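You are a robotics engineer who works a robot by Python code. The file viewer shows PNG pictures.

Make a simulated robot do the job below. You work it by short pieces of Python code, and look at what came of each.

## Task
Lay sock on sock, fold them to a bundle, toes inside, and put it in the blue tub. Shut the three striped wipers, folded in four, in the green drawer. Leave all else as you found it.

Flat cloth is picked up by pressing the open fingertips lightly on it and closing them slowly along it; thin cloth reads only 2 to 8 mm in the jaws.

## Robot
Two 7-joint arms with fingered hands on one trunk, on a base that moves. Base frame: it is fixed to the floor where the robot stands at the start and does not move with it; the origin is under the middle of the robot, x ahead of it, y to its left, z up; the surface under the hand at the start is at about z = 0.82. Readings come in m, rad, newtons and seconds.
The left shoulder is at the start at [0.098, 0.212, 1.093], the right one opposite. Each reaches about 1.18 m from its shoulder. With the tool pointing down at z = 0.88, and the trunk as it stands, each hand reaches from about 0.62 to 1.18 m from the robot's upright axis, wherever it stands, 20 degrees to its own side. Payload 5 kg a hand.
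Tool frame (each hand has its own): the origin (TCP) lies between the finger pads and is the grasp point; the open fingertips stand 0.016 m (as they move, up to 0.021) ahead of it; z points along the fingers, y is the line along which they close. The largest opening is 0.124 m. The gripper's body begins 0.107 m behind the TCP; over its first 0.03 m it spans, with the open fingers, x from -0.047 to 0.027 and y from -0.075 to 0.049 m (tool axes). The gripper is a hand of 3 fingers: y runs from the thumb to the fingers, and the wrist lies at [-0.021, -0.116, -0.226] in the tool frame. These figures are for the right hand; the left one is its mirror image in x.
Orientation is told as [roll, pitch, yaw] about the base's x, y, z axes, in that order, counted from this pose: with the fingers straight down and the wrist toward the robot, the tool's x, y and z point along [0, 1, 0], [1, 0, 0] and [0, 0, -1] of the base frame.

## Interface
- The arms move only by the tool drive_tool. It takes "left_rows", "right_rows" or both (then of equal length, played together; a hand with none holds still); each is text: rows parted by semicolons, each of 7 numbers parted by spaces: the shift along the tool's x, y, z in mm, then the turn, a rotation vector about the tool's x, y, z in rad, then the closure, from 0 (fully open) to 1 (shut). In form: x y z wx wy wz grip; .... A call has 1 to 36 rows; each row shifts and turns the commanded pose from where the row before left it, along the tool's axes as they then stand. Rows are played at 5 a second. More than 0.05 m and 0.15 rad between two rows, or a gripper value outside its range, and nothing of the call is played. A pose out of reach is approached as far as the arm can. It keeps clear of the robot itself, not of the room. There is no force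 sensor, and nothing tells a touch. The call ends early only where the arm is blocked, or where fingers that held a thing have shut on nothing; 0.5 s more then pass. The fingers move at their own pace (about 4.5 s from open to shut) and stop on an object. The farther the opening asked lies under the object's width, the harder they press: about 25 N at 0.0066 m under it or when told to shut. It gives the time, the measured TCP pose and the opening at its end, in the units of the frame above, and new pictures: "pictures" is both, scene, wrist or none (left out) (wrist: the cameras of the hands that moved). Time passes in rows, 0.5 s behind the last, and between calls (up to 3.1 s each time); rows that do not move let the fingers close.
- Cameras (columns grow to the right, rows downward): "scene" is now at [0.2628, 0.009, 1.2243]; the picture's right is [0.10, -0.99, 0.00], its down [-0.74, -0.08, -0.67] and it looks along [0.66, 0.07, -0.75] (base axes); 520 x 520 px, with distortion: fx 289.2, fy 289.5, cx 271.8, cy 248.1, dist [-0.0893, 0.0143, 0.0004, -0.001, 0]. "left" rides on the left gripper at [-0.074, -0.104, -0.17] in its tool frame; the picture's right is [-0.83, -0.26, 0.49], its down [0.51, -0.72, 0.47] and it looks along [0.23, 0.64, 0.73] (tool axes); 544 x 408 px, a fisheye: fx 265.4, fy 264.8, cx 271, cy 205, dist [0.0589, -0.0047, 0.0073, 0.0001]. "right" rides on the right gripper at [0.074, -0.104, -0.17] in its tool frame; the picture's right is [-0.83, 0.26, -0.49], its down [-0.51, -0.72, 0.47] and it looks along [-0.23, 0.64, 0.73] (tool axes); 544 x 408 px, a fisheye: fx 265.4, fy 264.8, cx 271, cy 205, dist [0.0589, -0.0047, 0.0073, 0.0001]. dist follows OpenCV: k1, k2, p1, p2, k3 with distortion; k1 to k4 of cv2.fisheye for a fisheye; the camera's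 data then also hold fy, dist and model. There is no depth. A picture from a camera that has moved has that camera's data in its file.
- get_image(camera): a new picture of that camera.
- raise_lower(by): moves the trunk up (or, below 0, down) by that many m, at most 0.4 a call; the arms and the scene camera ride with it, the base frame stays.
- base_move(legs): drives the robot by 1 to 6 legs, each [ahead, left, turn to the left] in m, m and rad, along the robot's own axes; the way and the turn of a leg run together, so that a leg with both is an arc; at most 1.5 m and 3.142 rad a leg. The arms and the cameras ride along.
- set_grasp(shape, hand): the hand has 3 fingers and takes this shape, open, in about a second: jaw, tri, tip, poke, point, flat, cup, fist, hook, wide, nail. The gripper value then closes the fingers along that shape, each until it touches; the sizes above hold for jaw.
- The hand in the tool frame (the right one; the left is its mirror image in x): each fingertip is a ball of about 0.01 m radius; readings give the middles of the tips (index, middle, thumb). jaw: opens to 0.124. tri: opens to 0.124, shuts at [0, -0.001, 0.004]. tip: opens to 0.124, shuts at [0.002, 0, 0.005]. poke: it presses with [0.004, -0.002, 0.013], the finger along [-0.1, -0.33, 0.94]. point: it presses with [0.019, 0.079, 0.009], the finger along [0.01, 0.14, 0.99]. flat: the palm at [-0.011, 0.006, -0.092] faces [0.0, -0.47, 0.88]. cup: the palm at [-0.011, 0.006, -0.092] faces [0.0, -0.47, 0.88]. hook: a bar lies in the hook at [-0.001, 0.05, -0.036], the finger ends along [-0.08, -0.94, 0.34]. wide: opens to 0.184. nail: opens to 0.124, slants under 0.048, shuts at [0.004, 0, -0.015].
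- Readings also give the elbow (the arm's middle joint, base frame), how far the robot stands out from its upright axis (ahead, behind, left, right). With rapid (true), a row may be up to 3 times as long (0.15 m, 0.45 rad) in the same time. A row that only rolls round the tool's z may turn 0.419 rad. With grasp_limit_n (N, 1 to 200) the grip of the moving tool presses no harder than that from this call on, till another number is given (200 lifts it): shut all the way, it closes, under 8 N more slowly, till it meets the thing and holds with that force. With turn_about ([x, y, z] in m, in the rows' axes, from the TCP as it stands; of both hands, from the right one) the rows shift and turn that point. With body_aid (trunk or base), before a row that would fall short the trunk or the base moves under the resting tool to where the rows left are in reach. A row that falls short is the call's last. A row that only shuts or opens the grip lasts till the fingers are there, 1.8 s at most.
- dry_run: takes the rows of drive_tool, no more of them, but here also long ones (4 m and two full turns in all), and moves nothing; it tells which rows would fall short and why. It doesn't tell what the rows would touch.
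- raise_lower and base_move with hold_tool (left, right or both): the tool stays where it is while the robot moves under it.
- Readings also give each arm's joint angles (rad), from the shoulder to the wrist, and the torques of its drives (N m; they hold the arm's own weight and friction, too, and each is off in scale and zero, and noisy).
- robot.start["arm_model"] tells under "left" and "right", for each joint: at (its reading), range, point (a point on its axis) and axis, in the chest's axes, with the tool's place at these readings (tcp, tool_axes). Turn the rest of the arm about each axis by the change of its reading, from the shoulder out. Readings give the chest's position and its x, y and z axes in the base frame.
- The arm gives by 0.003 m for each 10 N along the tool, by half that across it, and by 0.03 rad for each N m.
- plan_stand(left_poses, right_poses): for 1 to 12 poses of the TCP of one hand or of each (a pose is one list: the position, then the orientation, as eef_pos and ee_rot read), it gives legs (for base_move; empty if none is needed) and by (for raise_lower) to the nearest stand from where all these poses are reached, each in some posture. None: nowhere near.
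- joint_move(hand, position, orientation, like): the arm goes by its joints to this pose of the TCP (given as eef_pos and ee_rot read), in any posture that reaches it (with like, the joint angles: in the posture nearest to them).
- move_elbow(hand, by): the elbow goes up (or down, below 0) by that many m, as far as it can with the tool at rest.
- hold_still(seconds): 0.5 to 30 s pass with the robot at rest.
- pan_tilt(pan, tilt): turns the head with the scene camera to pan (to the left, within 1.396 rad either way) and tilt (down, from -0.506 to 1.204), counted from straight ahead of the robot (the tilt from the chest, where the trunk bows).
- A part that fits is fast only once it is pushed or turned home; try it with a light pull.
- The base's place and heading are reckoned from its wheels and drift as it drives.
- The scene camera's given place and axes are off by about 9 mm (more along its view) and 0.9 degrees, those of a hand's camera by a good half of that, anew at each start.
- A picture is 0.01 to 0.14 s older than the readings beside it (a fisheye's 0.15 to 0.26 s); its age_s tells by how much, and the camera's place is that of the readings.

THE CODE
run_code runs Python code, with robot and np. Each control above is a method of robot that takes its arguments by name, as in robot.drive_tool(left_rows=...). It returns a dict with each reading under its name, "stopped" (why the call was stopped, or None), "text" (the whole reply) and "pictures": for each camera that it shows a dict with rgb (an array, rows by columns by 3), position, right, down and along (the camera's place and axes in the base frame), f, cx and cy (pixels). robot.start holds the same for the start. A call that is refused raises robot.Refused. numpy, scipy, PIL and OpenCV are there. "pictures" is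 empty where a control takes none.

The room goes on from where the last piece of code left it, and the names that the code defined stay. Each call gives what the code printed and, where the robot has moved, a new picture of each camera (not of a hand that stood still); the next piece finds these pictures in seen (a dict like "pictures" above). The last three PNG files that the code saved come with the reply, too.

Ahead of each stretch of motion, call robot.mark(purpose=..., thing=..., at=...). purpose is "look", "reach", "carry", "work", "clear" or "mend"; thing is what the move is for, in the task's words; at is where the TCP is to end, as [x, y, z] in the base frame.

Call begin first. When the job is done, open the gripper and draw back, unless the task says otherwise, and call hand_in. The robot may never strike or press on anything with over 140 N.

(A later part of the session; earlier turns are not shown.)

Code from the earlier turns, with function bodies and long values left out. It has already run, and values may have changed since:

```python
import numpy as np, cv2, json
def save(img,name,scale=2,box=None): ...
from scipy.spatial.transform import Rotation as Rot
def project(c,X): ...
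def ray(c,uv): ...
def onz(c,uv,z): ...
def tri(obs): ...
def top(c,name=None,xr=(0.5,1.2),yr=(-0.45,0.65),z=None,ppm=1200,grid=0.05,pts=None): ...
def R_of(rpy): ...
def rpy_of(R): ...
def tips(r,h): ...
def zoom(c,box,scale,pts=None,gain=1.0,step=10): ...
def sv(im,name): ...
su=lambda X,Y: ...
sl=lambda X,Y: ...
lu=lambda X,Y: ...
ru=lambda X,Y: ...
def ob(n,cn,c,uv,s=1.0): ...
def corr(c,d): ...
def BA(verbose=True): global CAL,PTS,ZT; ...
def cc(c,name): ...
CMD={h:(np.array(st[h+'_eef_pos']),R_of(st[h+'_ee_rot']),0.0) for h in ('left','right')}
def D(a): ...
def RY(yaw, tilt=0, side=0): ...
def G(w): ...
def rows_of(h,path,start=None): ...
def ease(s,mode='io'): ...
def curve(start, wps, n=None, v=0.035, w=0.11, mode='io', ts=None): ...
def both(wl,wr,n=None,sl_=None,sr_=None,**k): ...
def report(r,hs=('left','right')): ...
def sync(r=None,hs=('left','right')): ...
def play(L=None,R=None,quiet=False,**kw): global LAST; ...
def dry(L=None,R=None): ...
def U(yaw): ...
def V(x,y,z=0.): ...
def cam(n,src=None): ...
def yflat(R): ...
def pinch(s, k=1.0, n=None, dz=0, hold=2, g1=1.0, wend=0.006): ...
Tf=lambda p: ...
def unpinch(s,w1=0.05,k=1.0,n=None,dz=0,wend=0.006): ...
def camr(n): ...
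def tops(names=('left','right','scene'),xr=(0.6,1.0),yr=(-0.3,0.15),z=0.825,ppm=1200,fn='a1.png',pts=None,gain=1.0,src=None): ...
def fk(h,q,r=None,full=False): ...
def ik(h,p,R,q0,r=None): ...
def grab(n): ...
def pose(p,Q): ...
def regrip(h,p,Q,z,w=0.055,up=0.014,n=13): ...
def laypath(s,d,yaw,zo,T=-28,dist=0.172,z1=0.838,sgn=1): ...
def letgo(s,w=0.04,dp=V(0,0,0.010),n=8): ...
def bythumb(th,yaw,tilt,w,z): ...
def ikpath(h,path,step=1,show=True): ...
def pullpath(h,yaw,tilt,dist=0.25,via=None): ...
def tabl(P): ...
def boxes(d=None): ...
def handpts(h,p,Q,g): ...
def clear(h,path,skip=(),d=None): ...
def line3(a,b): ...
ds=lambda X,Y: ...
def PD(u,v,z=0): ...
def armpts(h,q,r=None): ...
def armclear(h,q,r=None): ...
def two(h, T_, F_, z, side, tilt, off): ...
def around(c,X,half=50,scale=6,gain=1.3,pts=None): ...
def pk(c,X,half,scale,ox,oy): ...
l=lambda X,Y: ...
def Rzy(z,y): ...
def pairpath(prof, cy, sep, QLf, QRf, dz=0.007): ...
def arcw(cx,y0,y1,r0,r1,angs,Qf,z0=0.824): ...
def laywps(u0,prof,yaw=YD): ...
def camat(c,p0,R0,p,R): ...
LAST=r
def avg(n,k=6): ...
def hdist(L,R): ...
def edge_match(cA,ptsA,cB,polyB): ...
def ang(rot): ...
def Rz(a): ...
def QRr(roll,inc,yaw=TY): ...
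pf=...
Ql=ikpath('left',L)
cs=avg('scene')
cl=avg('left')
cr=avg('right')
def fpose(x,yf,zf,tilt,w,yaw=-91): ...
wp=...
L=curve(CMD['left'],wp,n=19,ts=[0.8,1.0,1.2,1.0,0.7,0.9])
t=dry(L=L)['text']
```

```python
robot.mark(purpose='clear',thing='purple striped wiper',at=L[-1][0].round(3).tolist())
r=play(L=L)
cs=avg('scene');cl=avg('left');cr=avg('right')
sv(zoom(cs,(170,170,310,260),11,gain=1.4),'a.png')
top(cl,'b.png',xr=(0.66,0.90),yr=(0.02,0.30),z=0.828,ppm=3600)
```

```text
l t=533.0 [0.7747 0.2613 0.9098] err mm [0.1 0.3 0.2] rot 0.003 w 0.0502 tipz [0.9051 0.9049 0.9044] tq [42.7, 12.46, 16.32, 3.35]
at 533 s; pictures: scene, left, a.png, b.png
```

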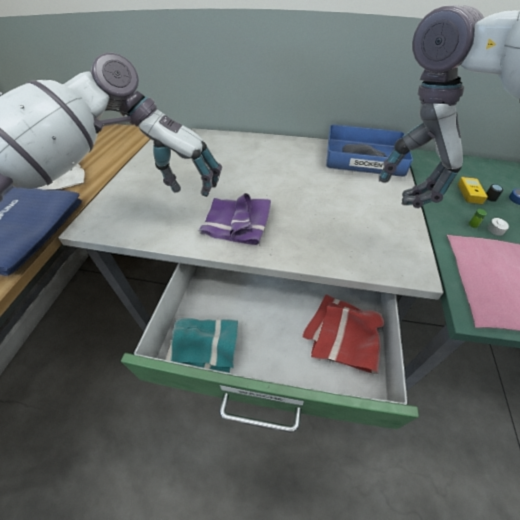

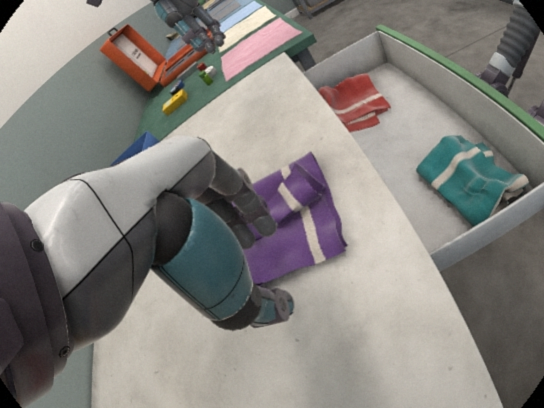

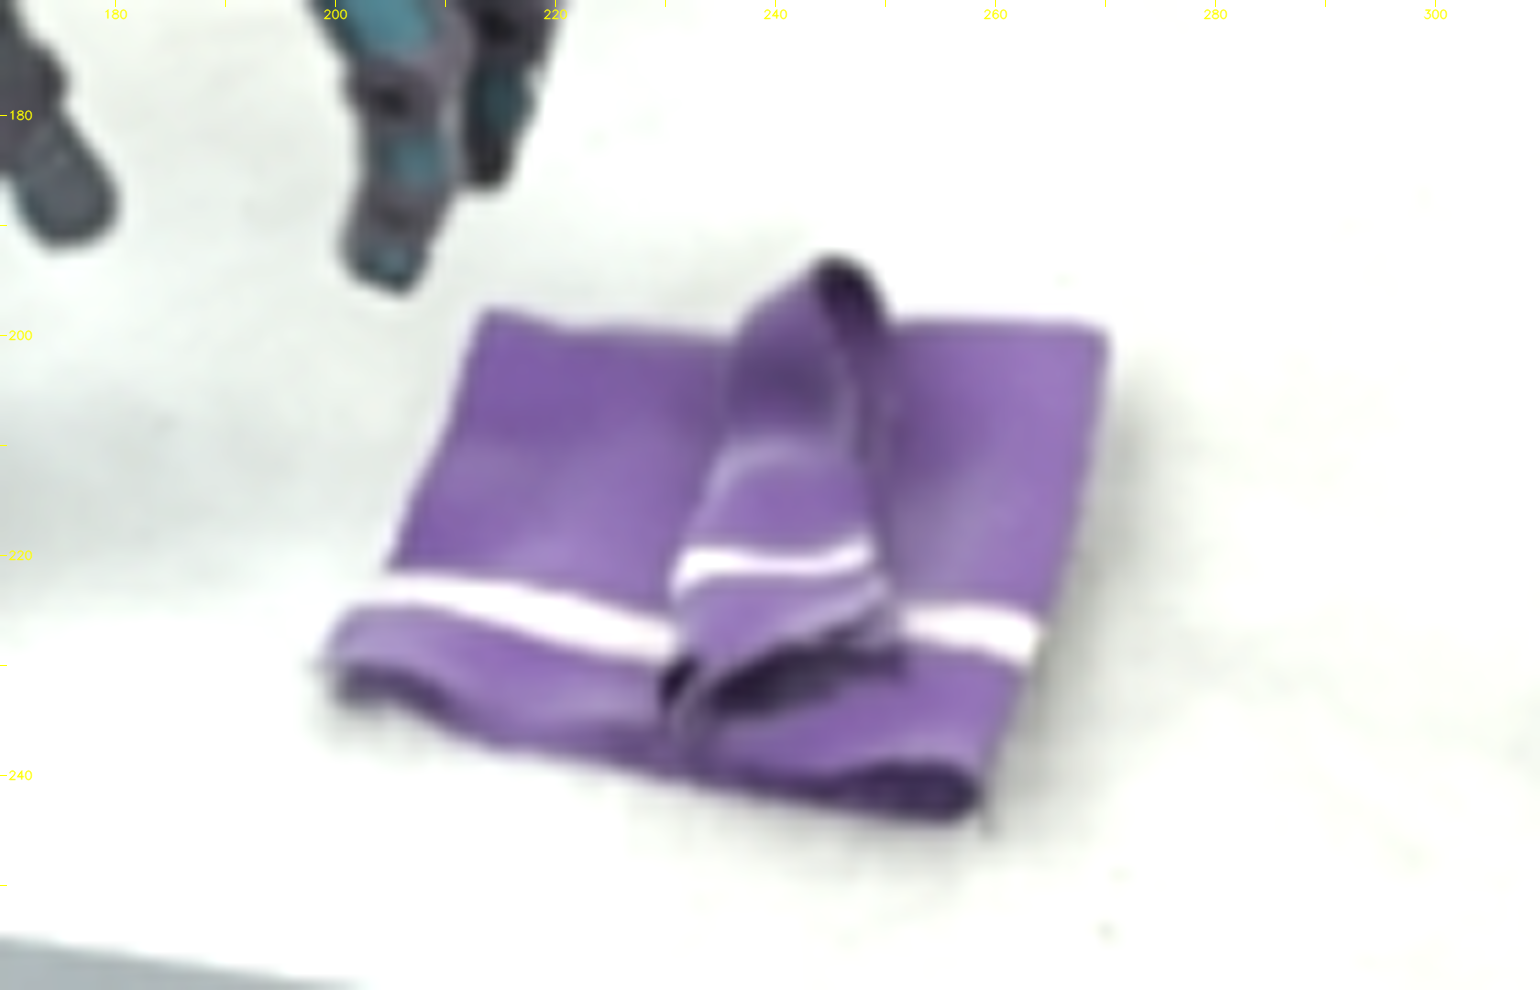

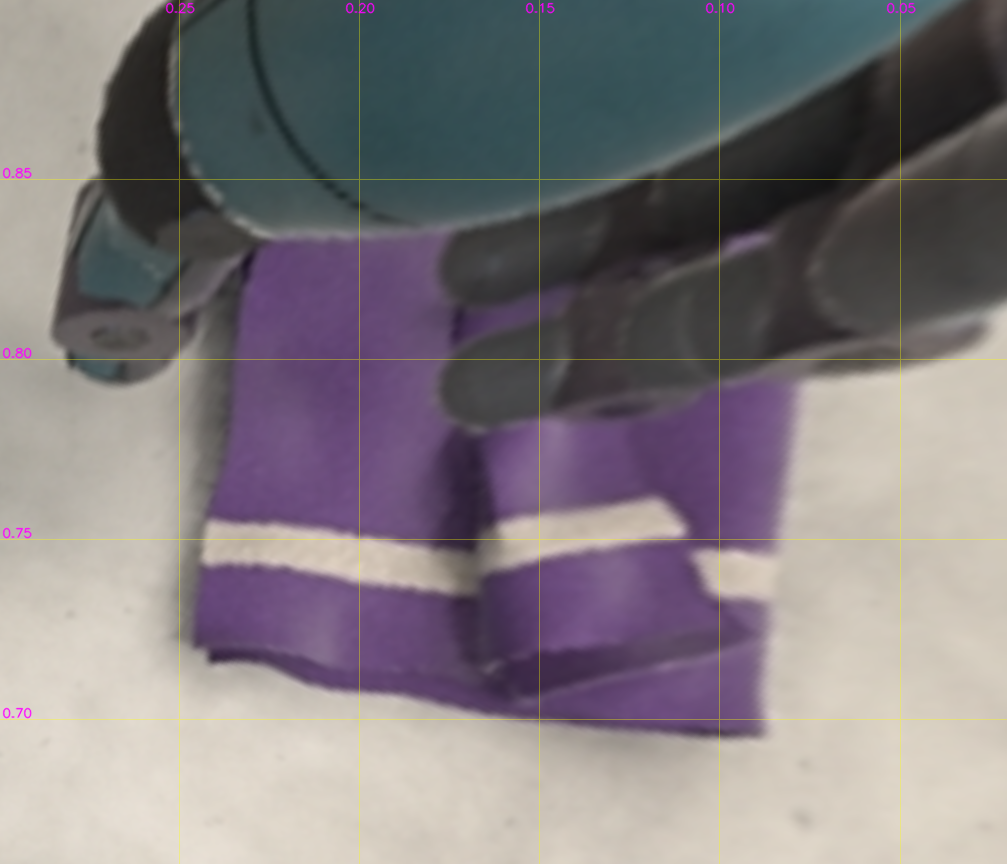

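```python
sv(np.hstack([zoom(cs,(222,186,276,248),15,gain=1.5),zoom(cl,(250,145,340,238),10,gain=1.5)]),'a.png')
```

```text
at 533 s; pictures: a.png
```

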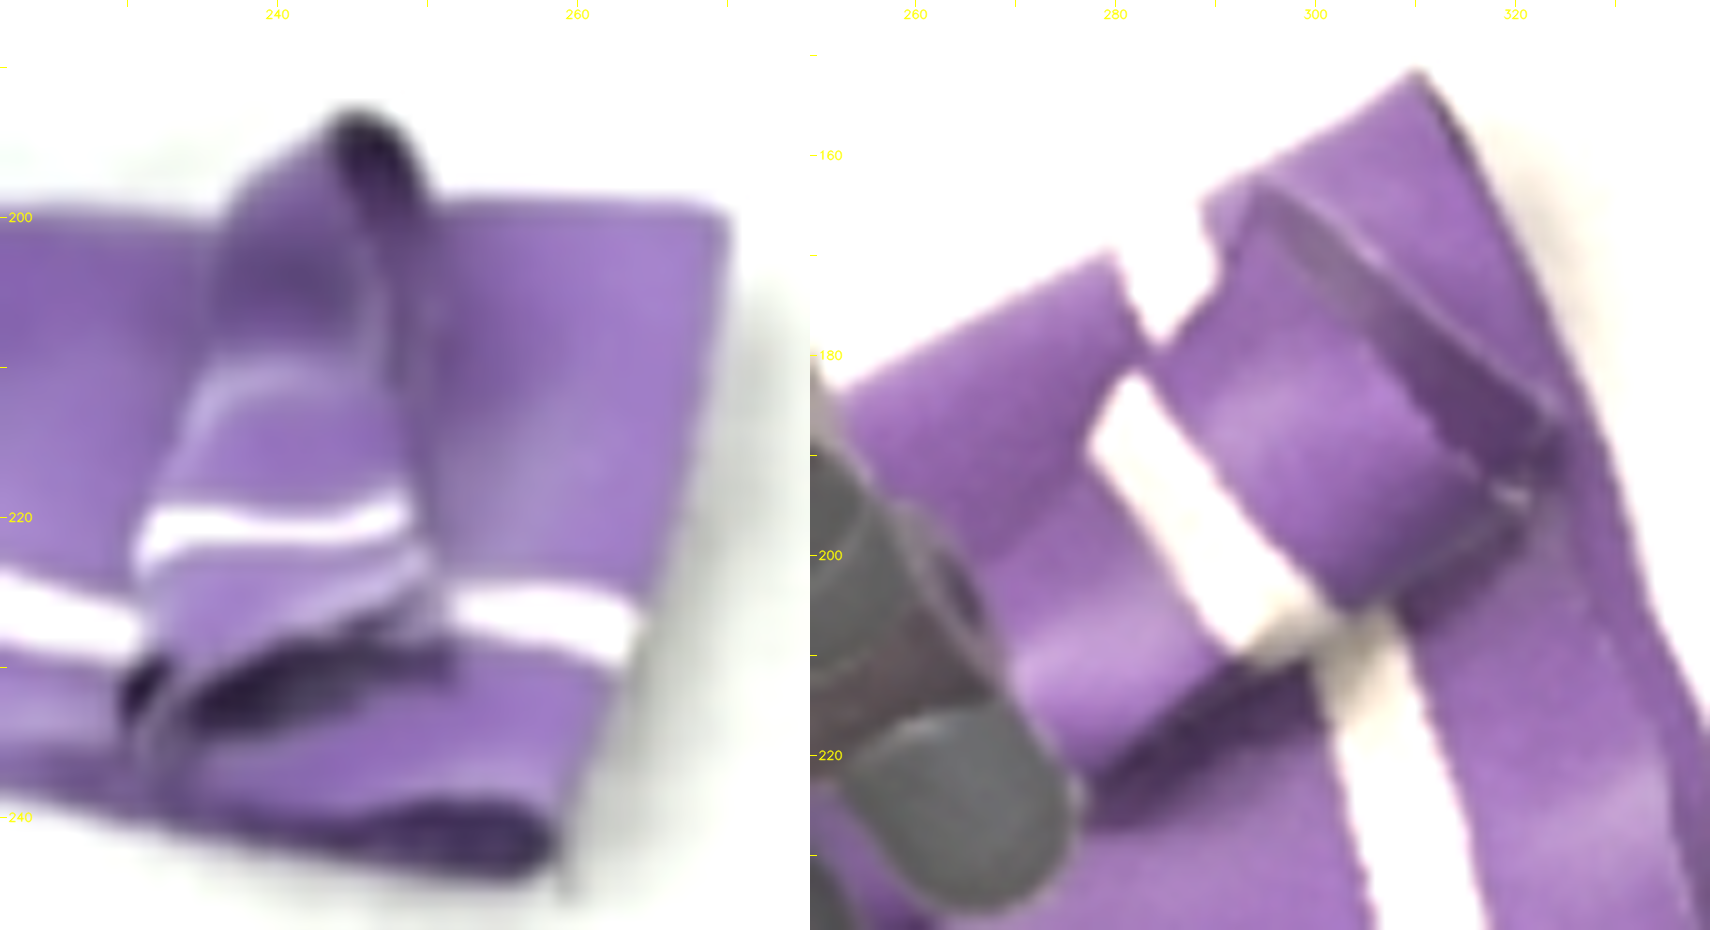

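```python
P={}
for n,a,b in [('flap stripe end',(248.8,219.3),(279.5,185.5)),('upper corner',(250,222.5),(294.5,164.5)),('lower corner',(252,230.5),(294,162.5)),('apex stripe',(231,222),(297,208.5)),
              ('crease stripe',(264,228),(284.5,167)),('crease near',(258.8,241),(310,151.5)),('apex near',(230,233),(321,195))]:
    X,e=tri([(cs,a),(cl,b)]);P[n]=X;print(n,X,e)
E_=edge_match(cl,[(274,194),(269,199.5)],cs,[(249,219),(247.5,211),(246.5,203),(243.5,195)])
print('far top corner, if x=0.83:',[ (cs['position']+ray(cs,p)[0]*((0.83-cs['position'][0])/ray(cs,p)[0][0])).round(4) for p in [(245.5,193.5),(250,200),(237,200),(270,200)]])
print('left edge', tri([(cs,(203.5,223.5)),(cl,(320,262.5))]), onz(cs,(214,198),0.823), onz(cs,(200,233),0.824))
```

```text
flap stripe end [0.7553 0.1248 0.8418] [0.0021, 0.0021]
upper corner [0.7256 0.1184 0.8561] [0.0051, 0.0051]
lower corner [0.7209 0.1097 0.8443] [0.002, 0.002]
apex stripe [0.7485 0.1677 0.8352] [0.0021, 0.0021]
crease stripe [0.7403 0.0867 0.8306] [0.0025, 0.0025]
crease near [0.6968 0.0926 0.8328] [0.0009, 0.0009]
apex near [0.7158 0.1646 0.8301] [0.0028, 0.0028]
(274, 194) [249. 219.] [0.7675 0.1259 0.8333] [0.0005, 0.0005]
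(269, 199.5) [248.6 217.1] [0.777  0.1281 0.8314] [0.0001, 0.0001]
far top corner, if x=0.83: [array([0.83  , 0.1427, 0.8626]), array([0.83  , 0.1322, 0.8426]), array([0.83  , 0.1664, 0.8398]), array([0.83  , 0.0805, 0.8469])]
left edge (array([0.7526, 0.2392, 0.8206]), [0.0014, 0.0014]) [[0.8529 0.2354 0.823 ]] [[0.7175 0.2369 0.824 ]]
at 533 s; pictures: none, as the robot has not moved
```

```python
xs=0.785
wp=[fpose(0.779,0.16,0.905,-14,0.042),fpose(xs,0.108,0.872,-30,0.034),fpose(xs,0.103,0.840,-32,0.032)]
L=curve(CMD['left'],wp,n=13,ts=[1.0,1.0,0.6])
L+=curve(L[-1],[fpose(xs,0.110,0.834,-32,0.032),fpose(xs,0.137,0.834,-32,0.032)],n=6,ts=[0.5,1.0])
Ql=ikpath('left',L);print(armclear('left',Ql[-1]),hdist(L,[CMD['right']]*len(L)));t=dry(L=L)['text']
P_,r_=handpts('left',*L[-1]);print(np.c_[P_,P_[:,2]-r_].round(3))
print(max(Rot.from_matrix(a[1].T@b[1]).magnitude() for a,b in zip([CMD['left']]+L,L)))
```

```text
min [ 1.69  0.52 -1.3   1.45  1.37 -1.62 -1.05] max [ 1.86  0.84 -1.    1.51  1.8  -1.46 -0.7 ] err 0.0
{'front': (0.324, 1), 'handle': (0.458, 9), 'table': (0.27, 3), 'sideL': (0.314, 3), 'sideR': (0.511, 8)} (0.17, 10)
every row is in reach
left fingertips at the last pose, as now bent (base frame): [[0.775, 0.13, 0.829], [0.8, 0.129, 0.829], [0.785, 0.19, 0.868]]
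[[0.776 0.137 0.834 0.824]
 [0.801 0.137 0.834 0.824]
 [0.786 0.18  0.863 0.852]
 [0.789 0.108 0.852 0.832]
 [0.788 0.082 0.871 0.851]
 [0.788 0.074 0.918 0.893]
 [0.786 0.176 0.894 0.88 ]
 [0.786 0.168 0.93  0.91 ]
 [0.795 0.115 0.974 0.934]
 [0.8   0.123 1.038 0.993]
 [0.806 0.135 1.105 1.045]
 [0.711 0.156 1.051 1.029]]
0.07168351638139298
at 533 s; pictures: scene
```

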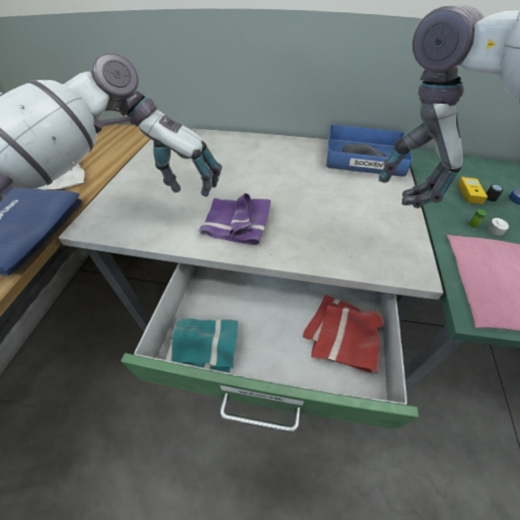

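```python
robot.mark(purpose='mend',thing='purple striped wiper',at=L[-1][0].round(3).tolist())
r=play(L=L)
cs=avg('scene');cl=avg('left')
sv(zoom(cs,(190,170,300,255),12,gain=1.4),'a.png')
sv(around(cl,CMD['left'][0],90,6,gain=1.4),'b.png')
```

```text
l t=537.3 [0.7844 0.156  0.8522] err mm [-0.9 -0.4  0.2] rot 0.006 w 0.0313 tipz [0.8341 0.8341 0.8628] tq [48.38, 2.67, 16.48, 3.08]
at 537 s; pictures: scene, left, a.png, b.png
```

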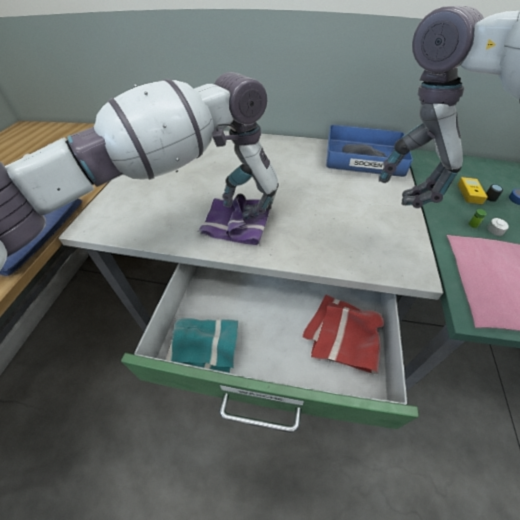

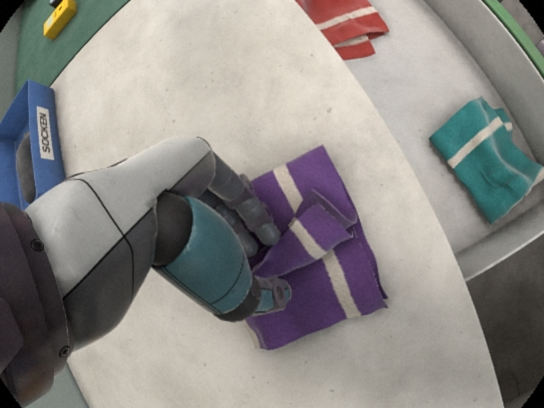

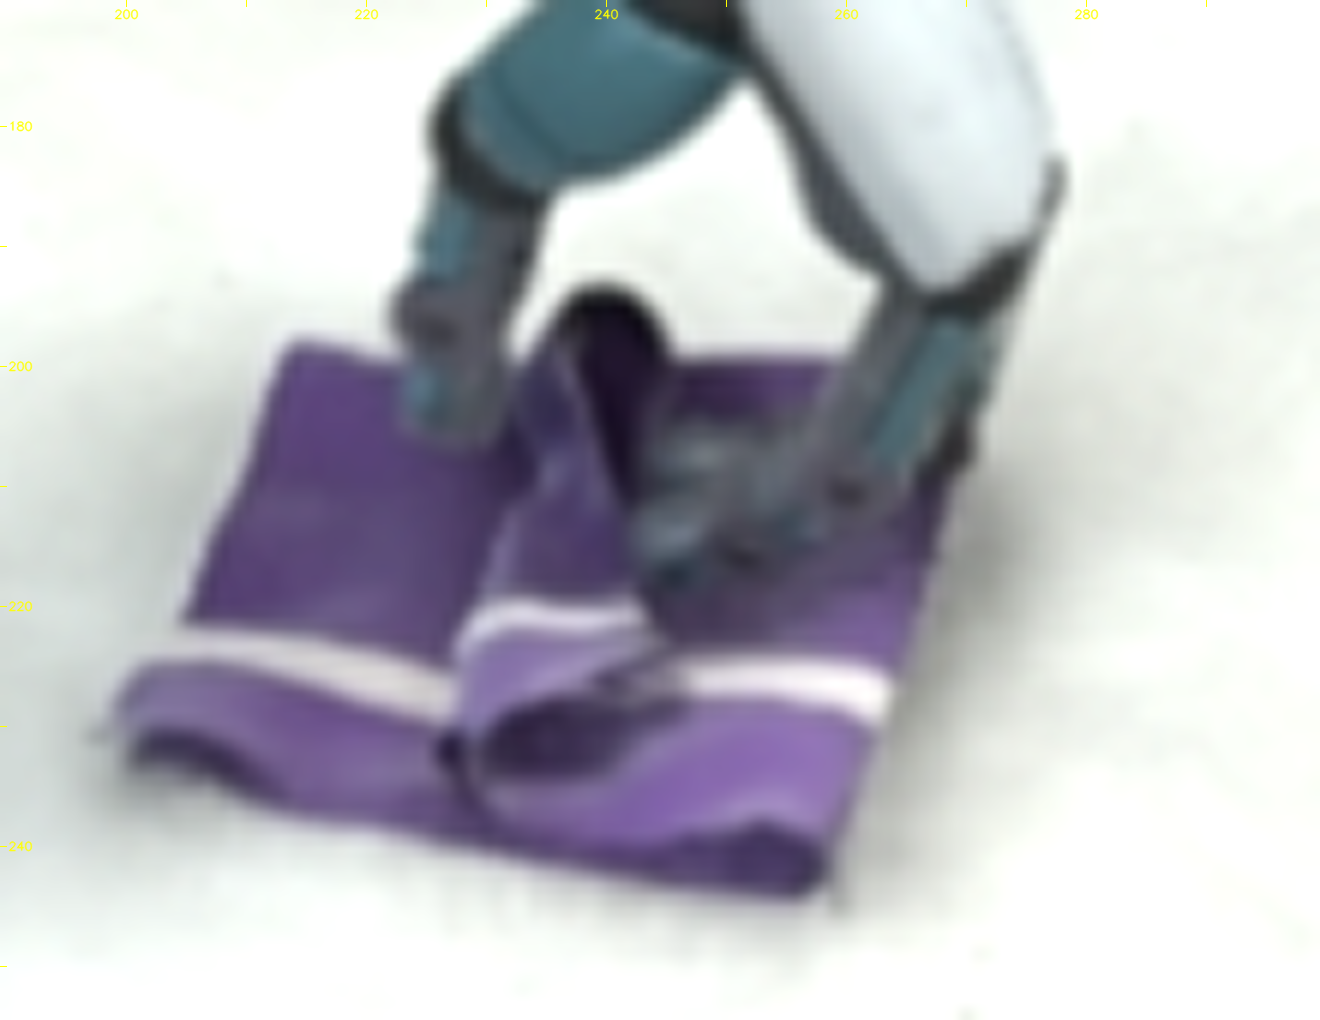

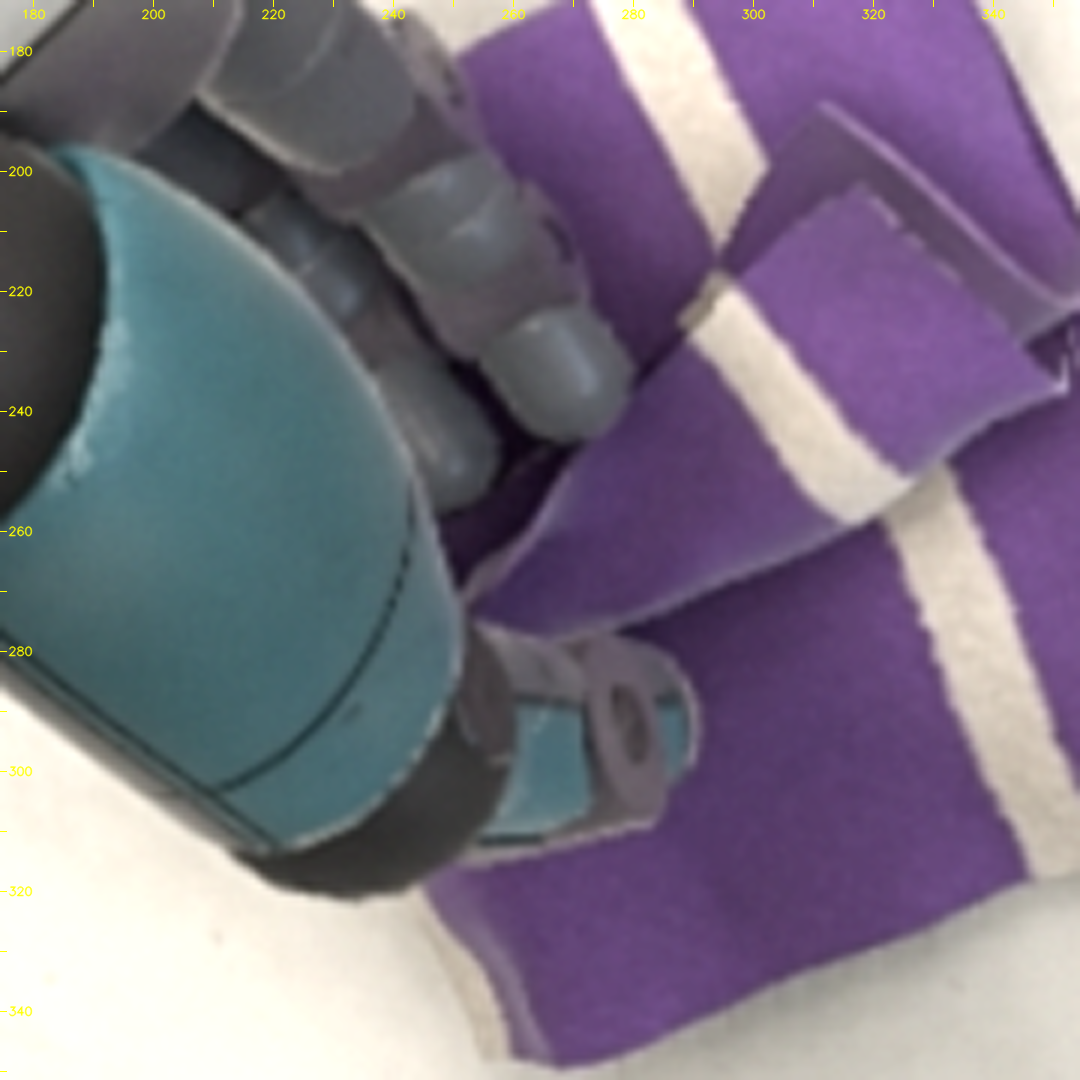

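```python
wp=[fpose(xs-0.002,0.165,0.8345,-28,0.042),fpose(xs-0.005,0.20,0.835,-20,0.05),fpose(xs-0.006,0.224,0.842,-13,0.052),fpose(0.776,0.228,0.875,-4,0.052),fpose(0.774,0.215,0.905,0.6,0.052)]
L=curve(CMD['left'],wp,n=17,ts=[1.1,1.2,0.9,0.8,0.7])
t=dry(L=L)['text'];assert 'short' not in t
print([round(float(handpts('left',*s)[0][0,2]),4) for s in L])
r=play(L=L)
cs=avg('scene');cl=avg('left')
sv(zoom(cs,(170,170,310,260),11,gain=1.4),'a.png')
top(cl,'b.png',xr=(0.66,0.90),yr=(0.02,0.30),z=0.828,ppm=3600)
```

```text
every row is in reach
left fingertips at the last pose, as now bent (base frame): [[0.765, 0.225, 0.905], [0.79, 0.225, 0.905], [0.775, 0.278, 0.905]]
[0.8342, 0.8344, 0.8345, 0.8346, 0.8346, 0.8347, 0.8345, 0.8347, 0.8361, 0.8388, 0.8423, 0.8528, 0.8675, 0.8795, 0.8894, 0.898, 0.905]
l t=541.1 [0.7742 0.2512 0.9093] err mm [-0.4  0.2 -0.3] rot 0.005 w 0.0505 tipz [0.9048 0.9048 0.9051] tq [43.23, 11.52, 15.8, 3.17]
at 541 s; pictures: scene, left, a.png, b.png
```

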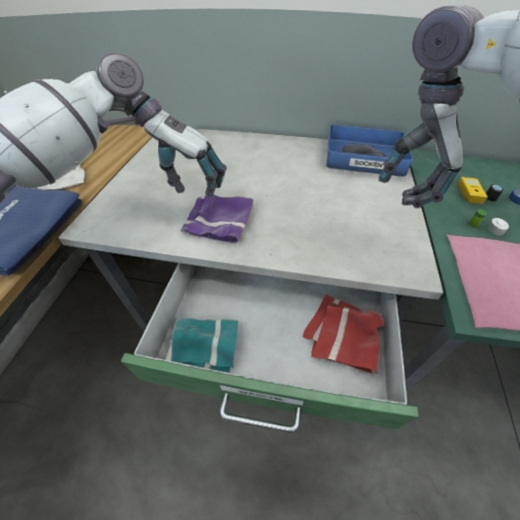

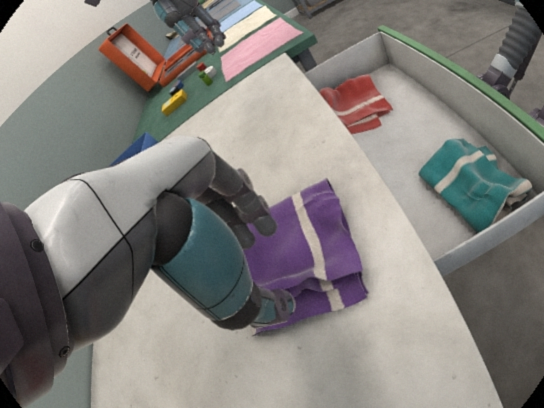

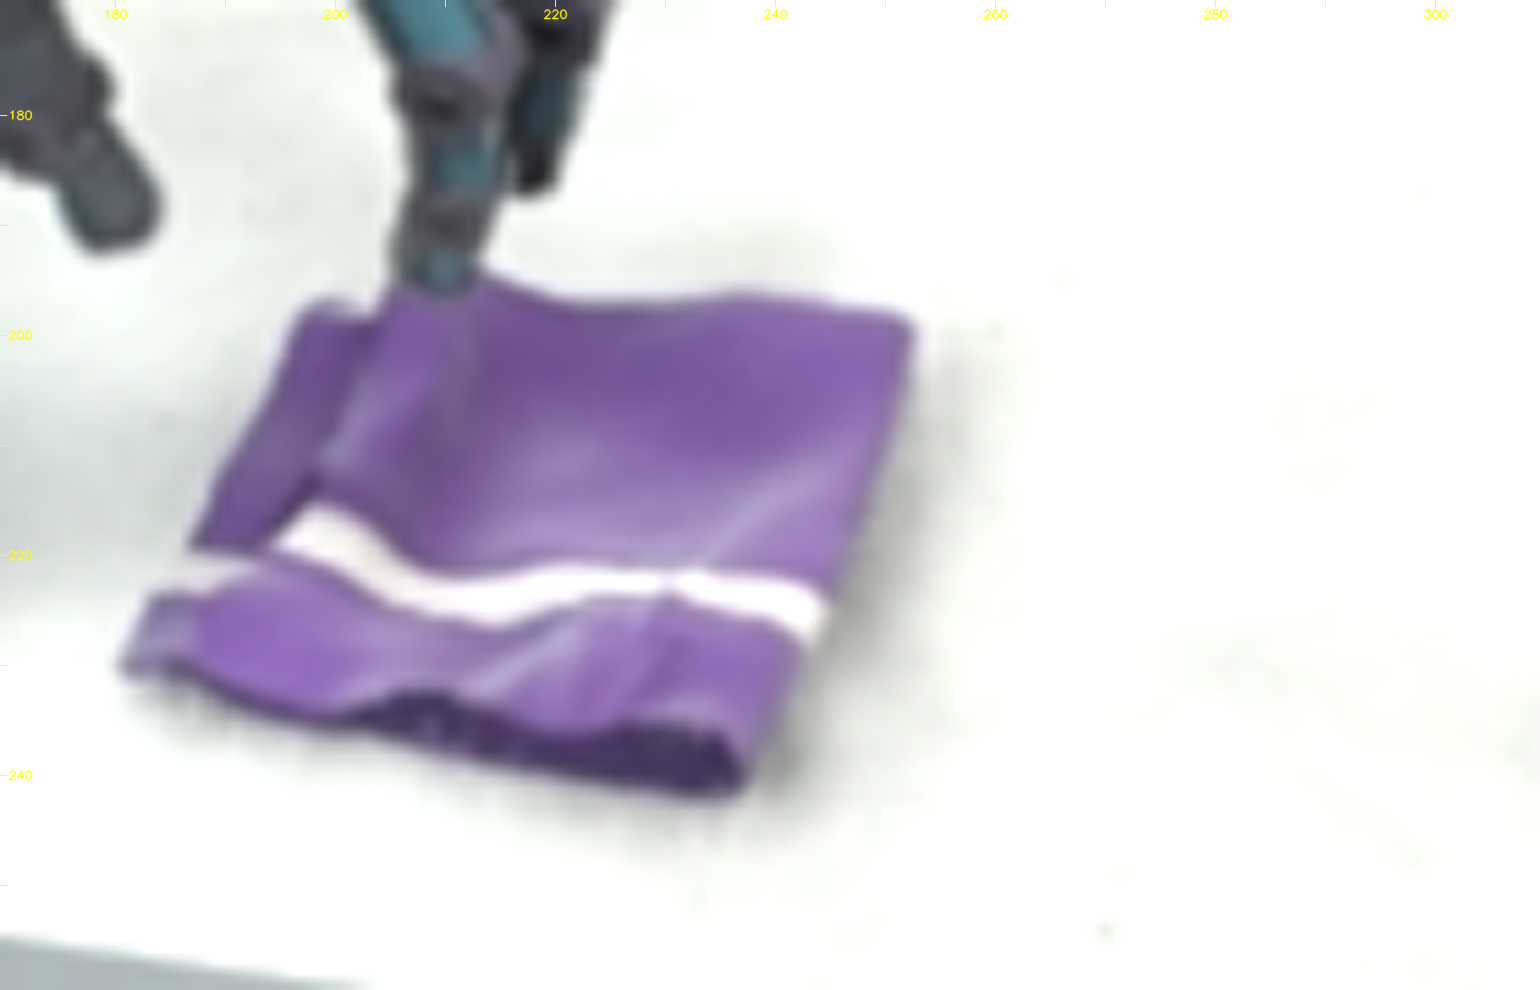

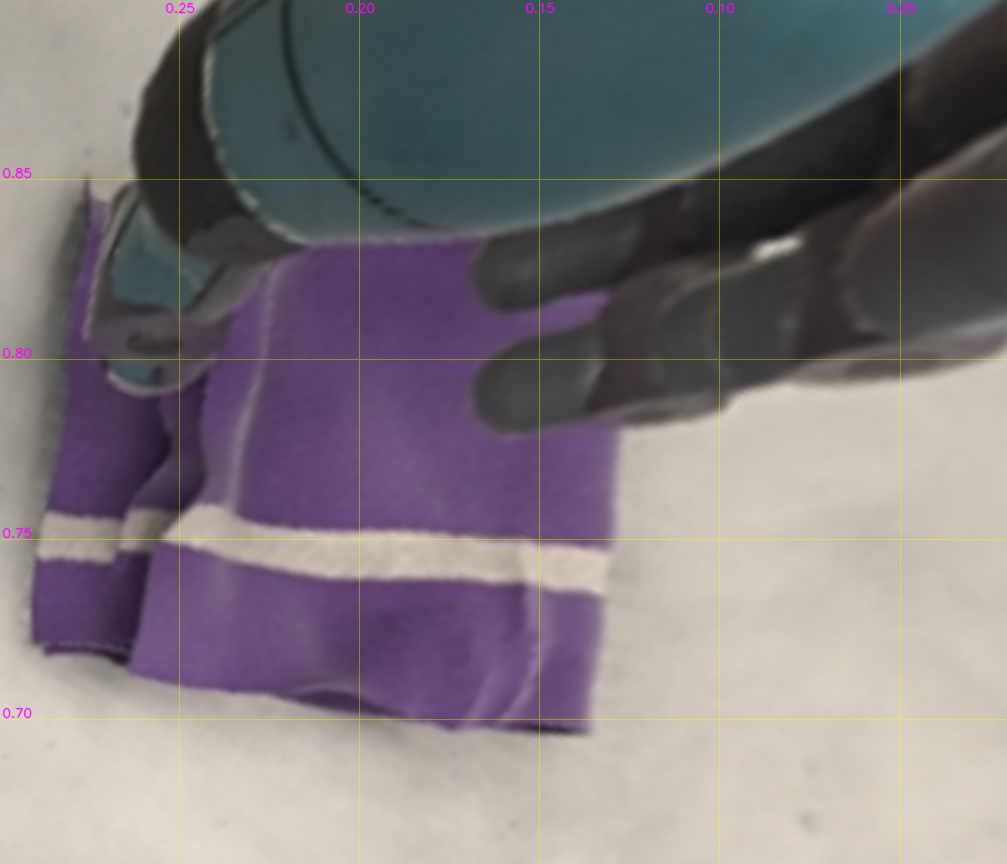

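```python
cs=avg('scene');cl=avg('left')
top(cs,'a.png',xr=(0.66,0.90),yr=(0.06,0.34),z=0.83,ppm=3600)
top(cs,'b.png',xr=(0.38,0.70),yr=(-0.28,0.34),z=0.70,ppm=2400)
top(cl,'c.png',xr=(0.38,0.70),yr=(-0.28,0.34),z=0.70,ppm=2400)
print(tri([(cs,(237,240)),(cl,(327.5,179))]),tri([(cs,(181,230)),(cl,(368,293))]),tri([(cs,(198,197.5)),(cl,(256,334))]))
```

```text
(array([0.696 , 0.1425, 0.8319]), [0.0004, 0.0004]) (array([0.7198, 0.2861, 0.8253]), [0.0017, 0.0017]) (array([0.8447, 0.2765, 0.8282]), [0.0003, 0.0003])
at 541 s; pictures: a.png, b.png, c.png
```

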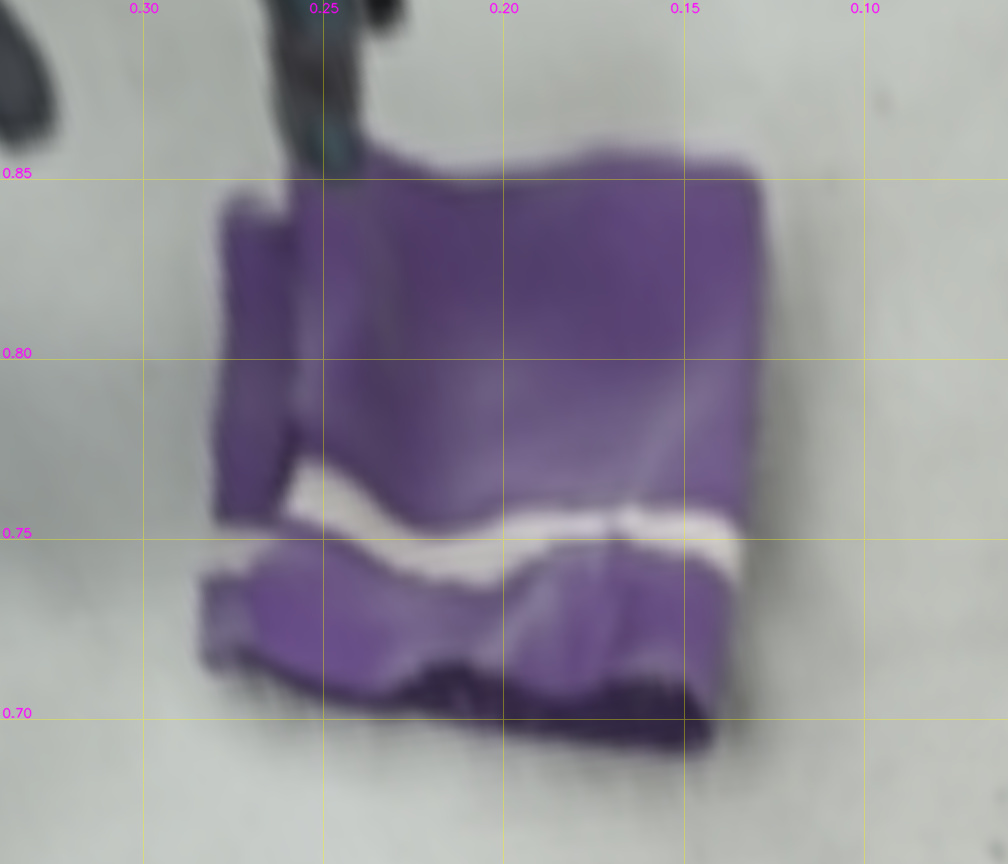

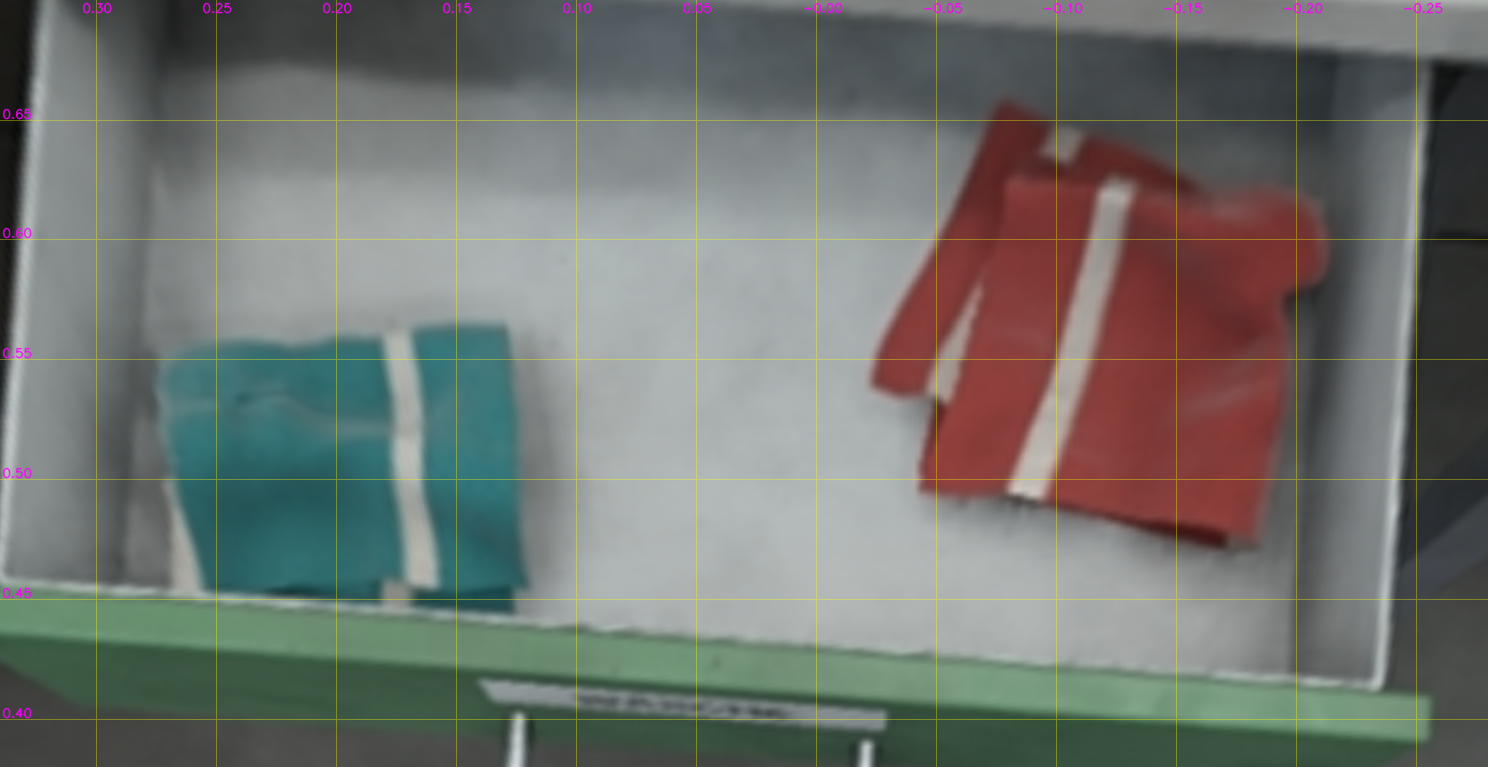

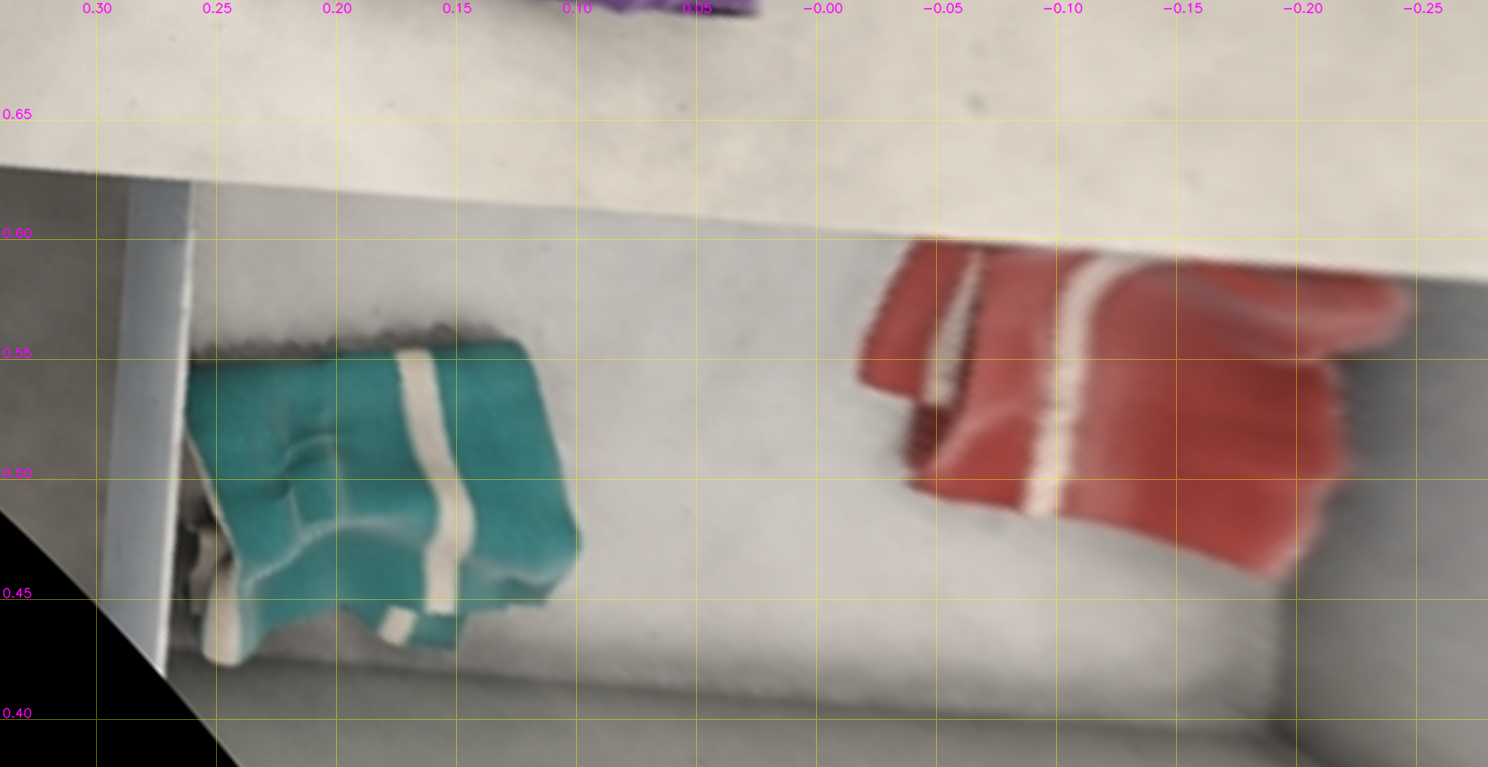

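```python
PT=V(0.773,0.212,0.8265);QT=RY(-5,0.6);wT=0.064
L=curve(CMD['left'],[(V(0.774,0.228,0.892),RY(-40,0.6),G(0.06)),(PT+V(0,0,0.036),RY(-8,0.6),G(wT)),(PT+V(0,0,0.010),QT,G(wT))],n=15,ts=[1.0,0.75,0.35])
L+=[(PT+V(0,0,0.005),QT,G(wT)),(PT,QT,G(wT)),(PT,QT,G(wT))]
print(max(Rot.from_matrix(a[1].T@b[1]).magnitude() for a,b in zip([CMD['left']]+L,L)))
Ql=ikpath('left',L);print(armclear('left',Ql[-1]));t=dry(L=L)['text'];assert 'short' not in t
robot.mark(purpose='reach',thing='purple striped wiper',at=PT.round(3).tolist())
r=play(L=L)
cs=avg('scene');cl=avg('left');print(tips(LAST,'left'))
sv(around(cl,PT,110,5,gain=1.3),'a.png')
sv(around(cs,PT,55,9,gain=1.3),'b.png')
```

```text
0.15786817977286655
  min [ 1.5   0.86 -1.07  1.49  0.73 -1.4  -0.99] max [ 1.67  0.97 -1.    1.92  1.81 -1.07  0.86] err 0.0
{'front': (0.275, 4), 'handle': (0.421, 6), 'table': (0.228, 7), 'sideL': (0.269, 6), 'sideR': (0.53, 8)}
every row is in reach
left fingertips at the last pose, as now bent (base frame): [[0.807, 0.2, 0.822], [0.809, 0.225, 0.822], [0.736, 0.215, 0.822]]
Traceback (most recent call last):
  File "code255", line 7, in <module>
    r=play(L=L)
  File "code6", line 57, in play
    r=robot.drive_tool(**a,**kw);LAST=r;LOG.append(r)
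Refused: row 6 steps farther than a row can; nothing moved
at 541 s; pictures: scene
```

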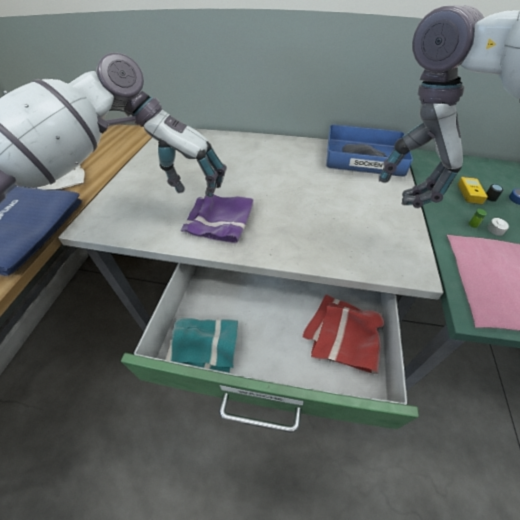

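```python
L=curve(CMD['left'],[(V(0.774,0.228,0.892),RY(-40,0.6),G(0.06)),(PT+V(0,0,0.036),RY(-8,0.6),G(wT)),(PT+V(0,0,0.010),QT,G(wT))],n=17,ts=[1.1,0.75,0.35])
L+=[(PT+V(0,0,0.005),QT,G(wT)),(PT,QT,G(wT)),(PT,QT,G(wT))]
print(max(Rot.from_matrix(a[1].T@b[1]).magnitude() for a,b in zip([CMD['left']]+L,L)))
t=dry(L=L)['text'];assert 'short' not in t
r=play(L=L)
cs=avg('scene');cl=avg('left');print(tips(LAST,'left'))
sv(around(cl,PT,110,5,gain=1.3),'a.png')
sv(around(cs,PT,55,9,gain=1.3),'b.png')
```

```text
0.13309118307366394
every row is in reach
left fingertips at the last pose, as now bent (base frame): [[0.807, 0.2, 0.822], [0.809, 0.225, 0.822], [0.735, 0.216, 0.822]]
l t=545.4 [0.7724 0.212  0.8327] err mm [-0.6  0.   6.2] rot 0.011 w 0.0629 tipz [0.828  0.8278 0.8305] tq [29.39, 12.09, 11.44, 3.51]
[[0.8121 0.2002 0.828 ]
 [0.8152 0.2236 0.8278]
 [0.7303 0.2165 0.8305]]
at 546 s; pictures: scene, left, a.png, b.png
```

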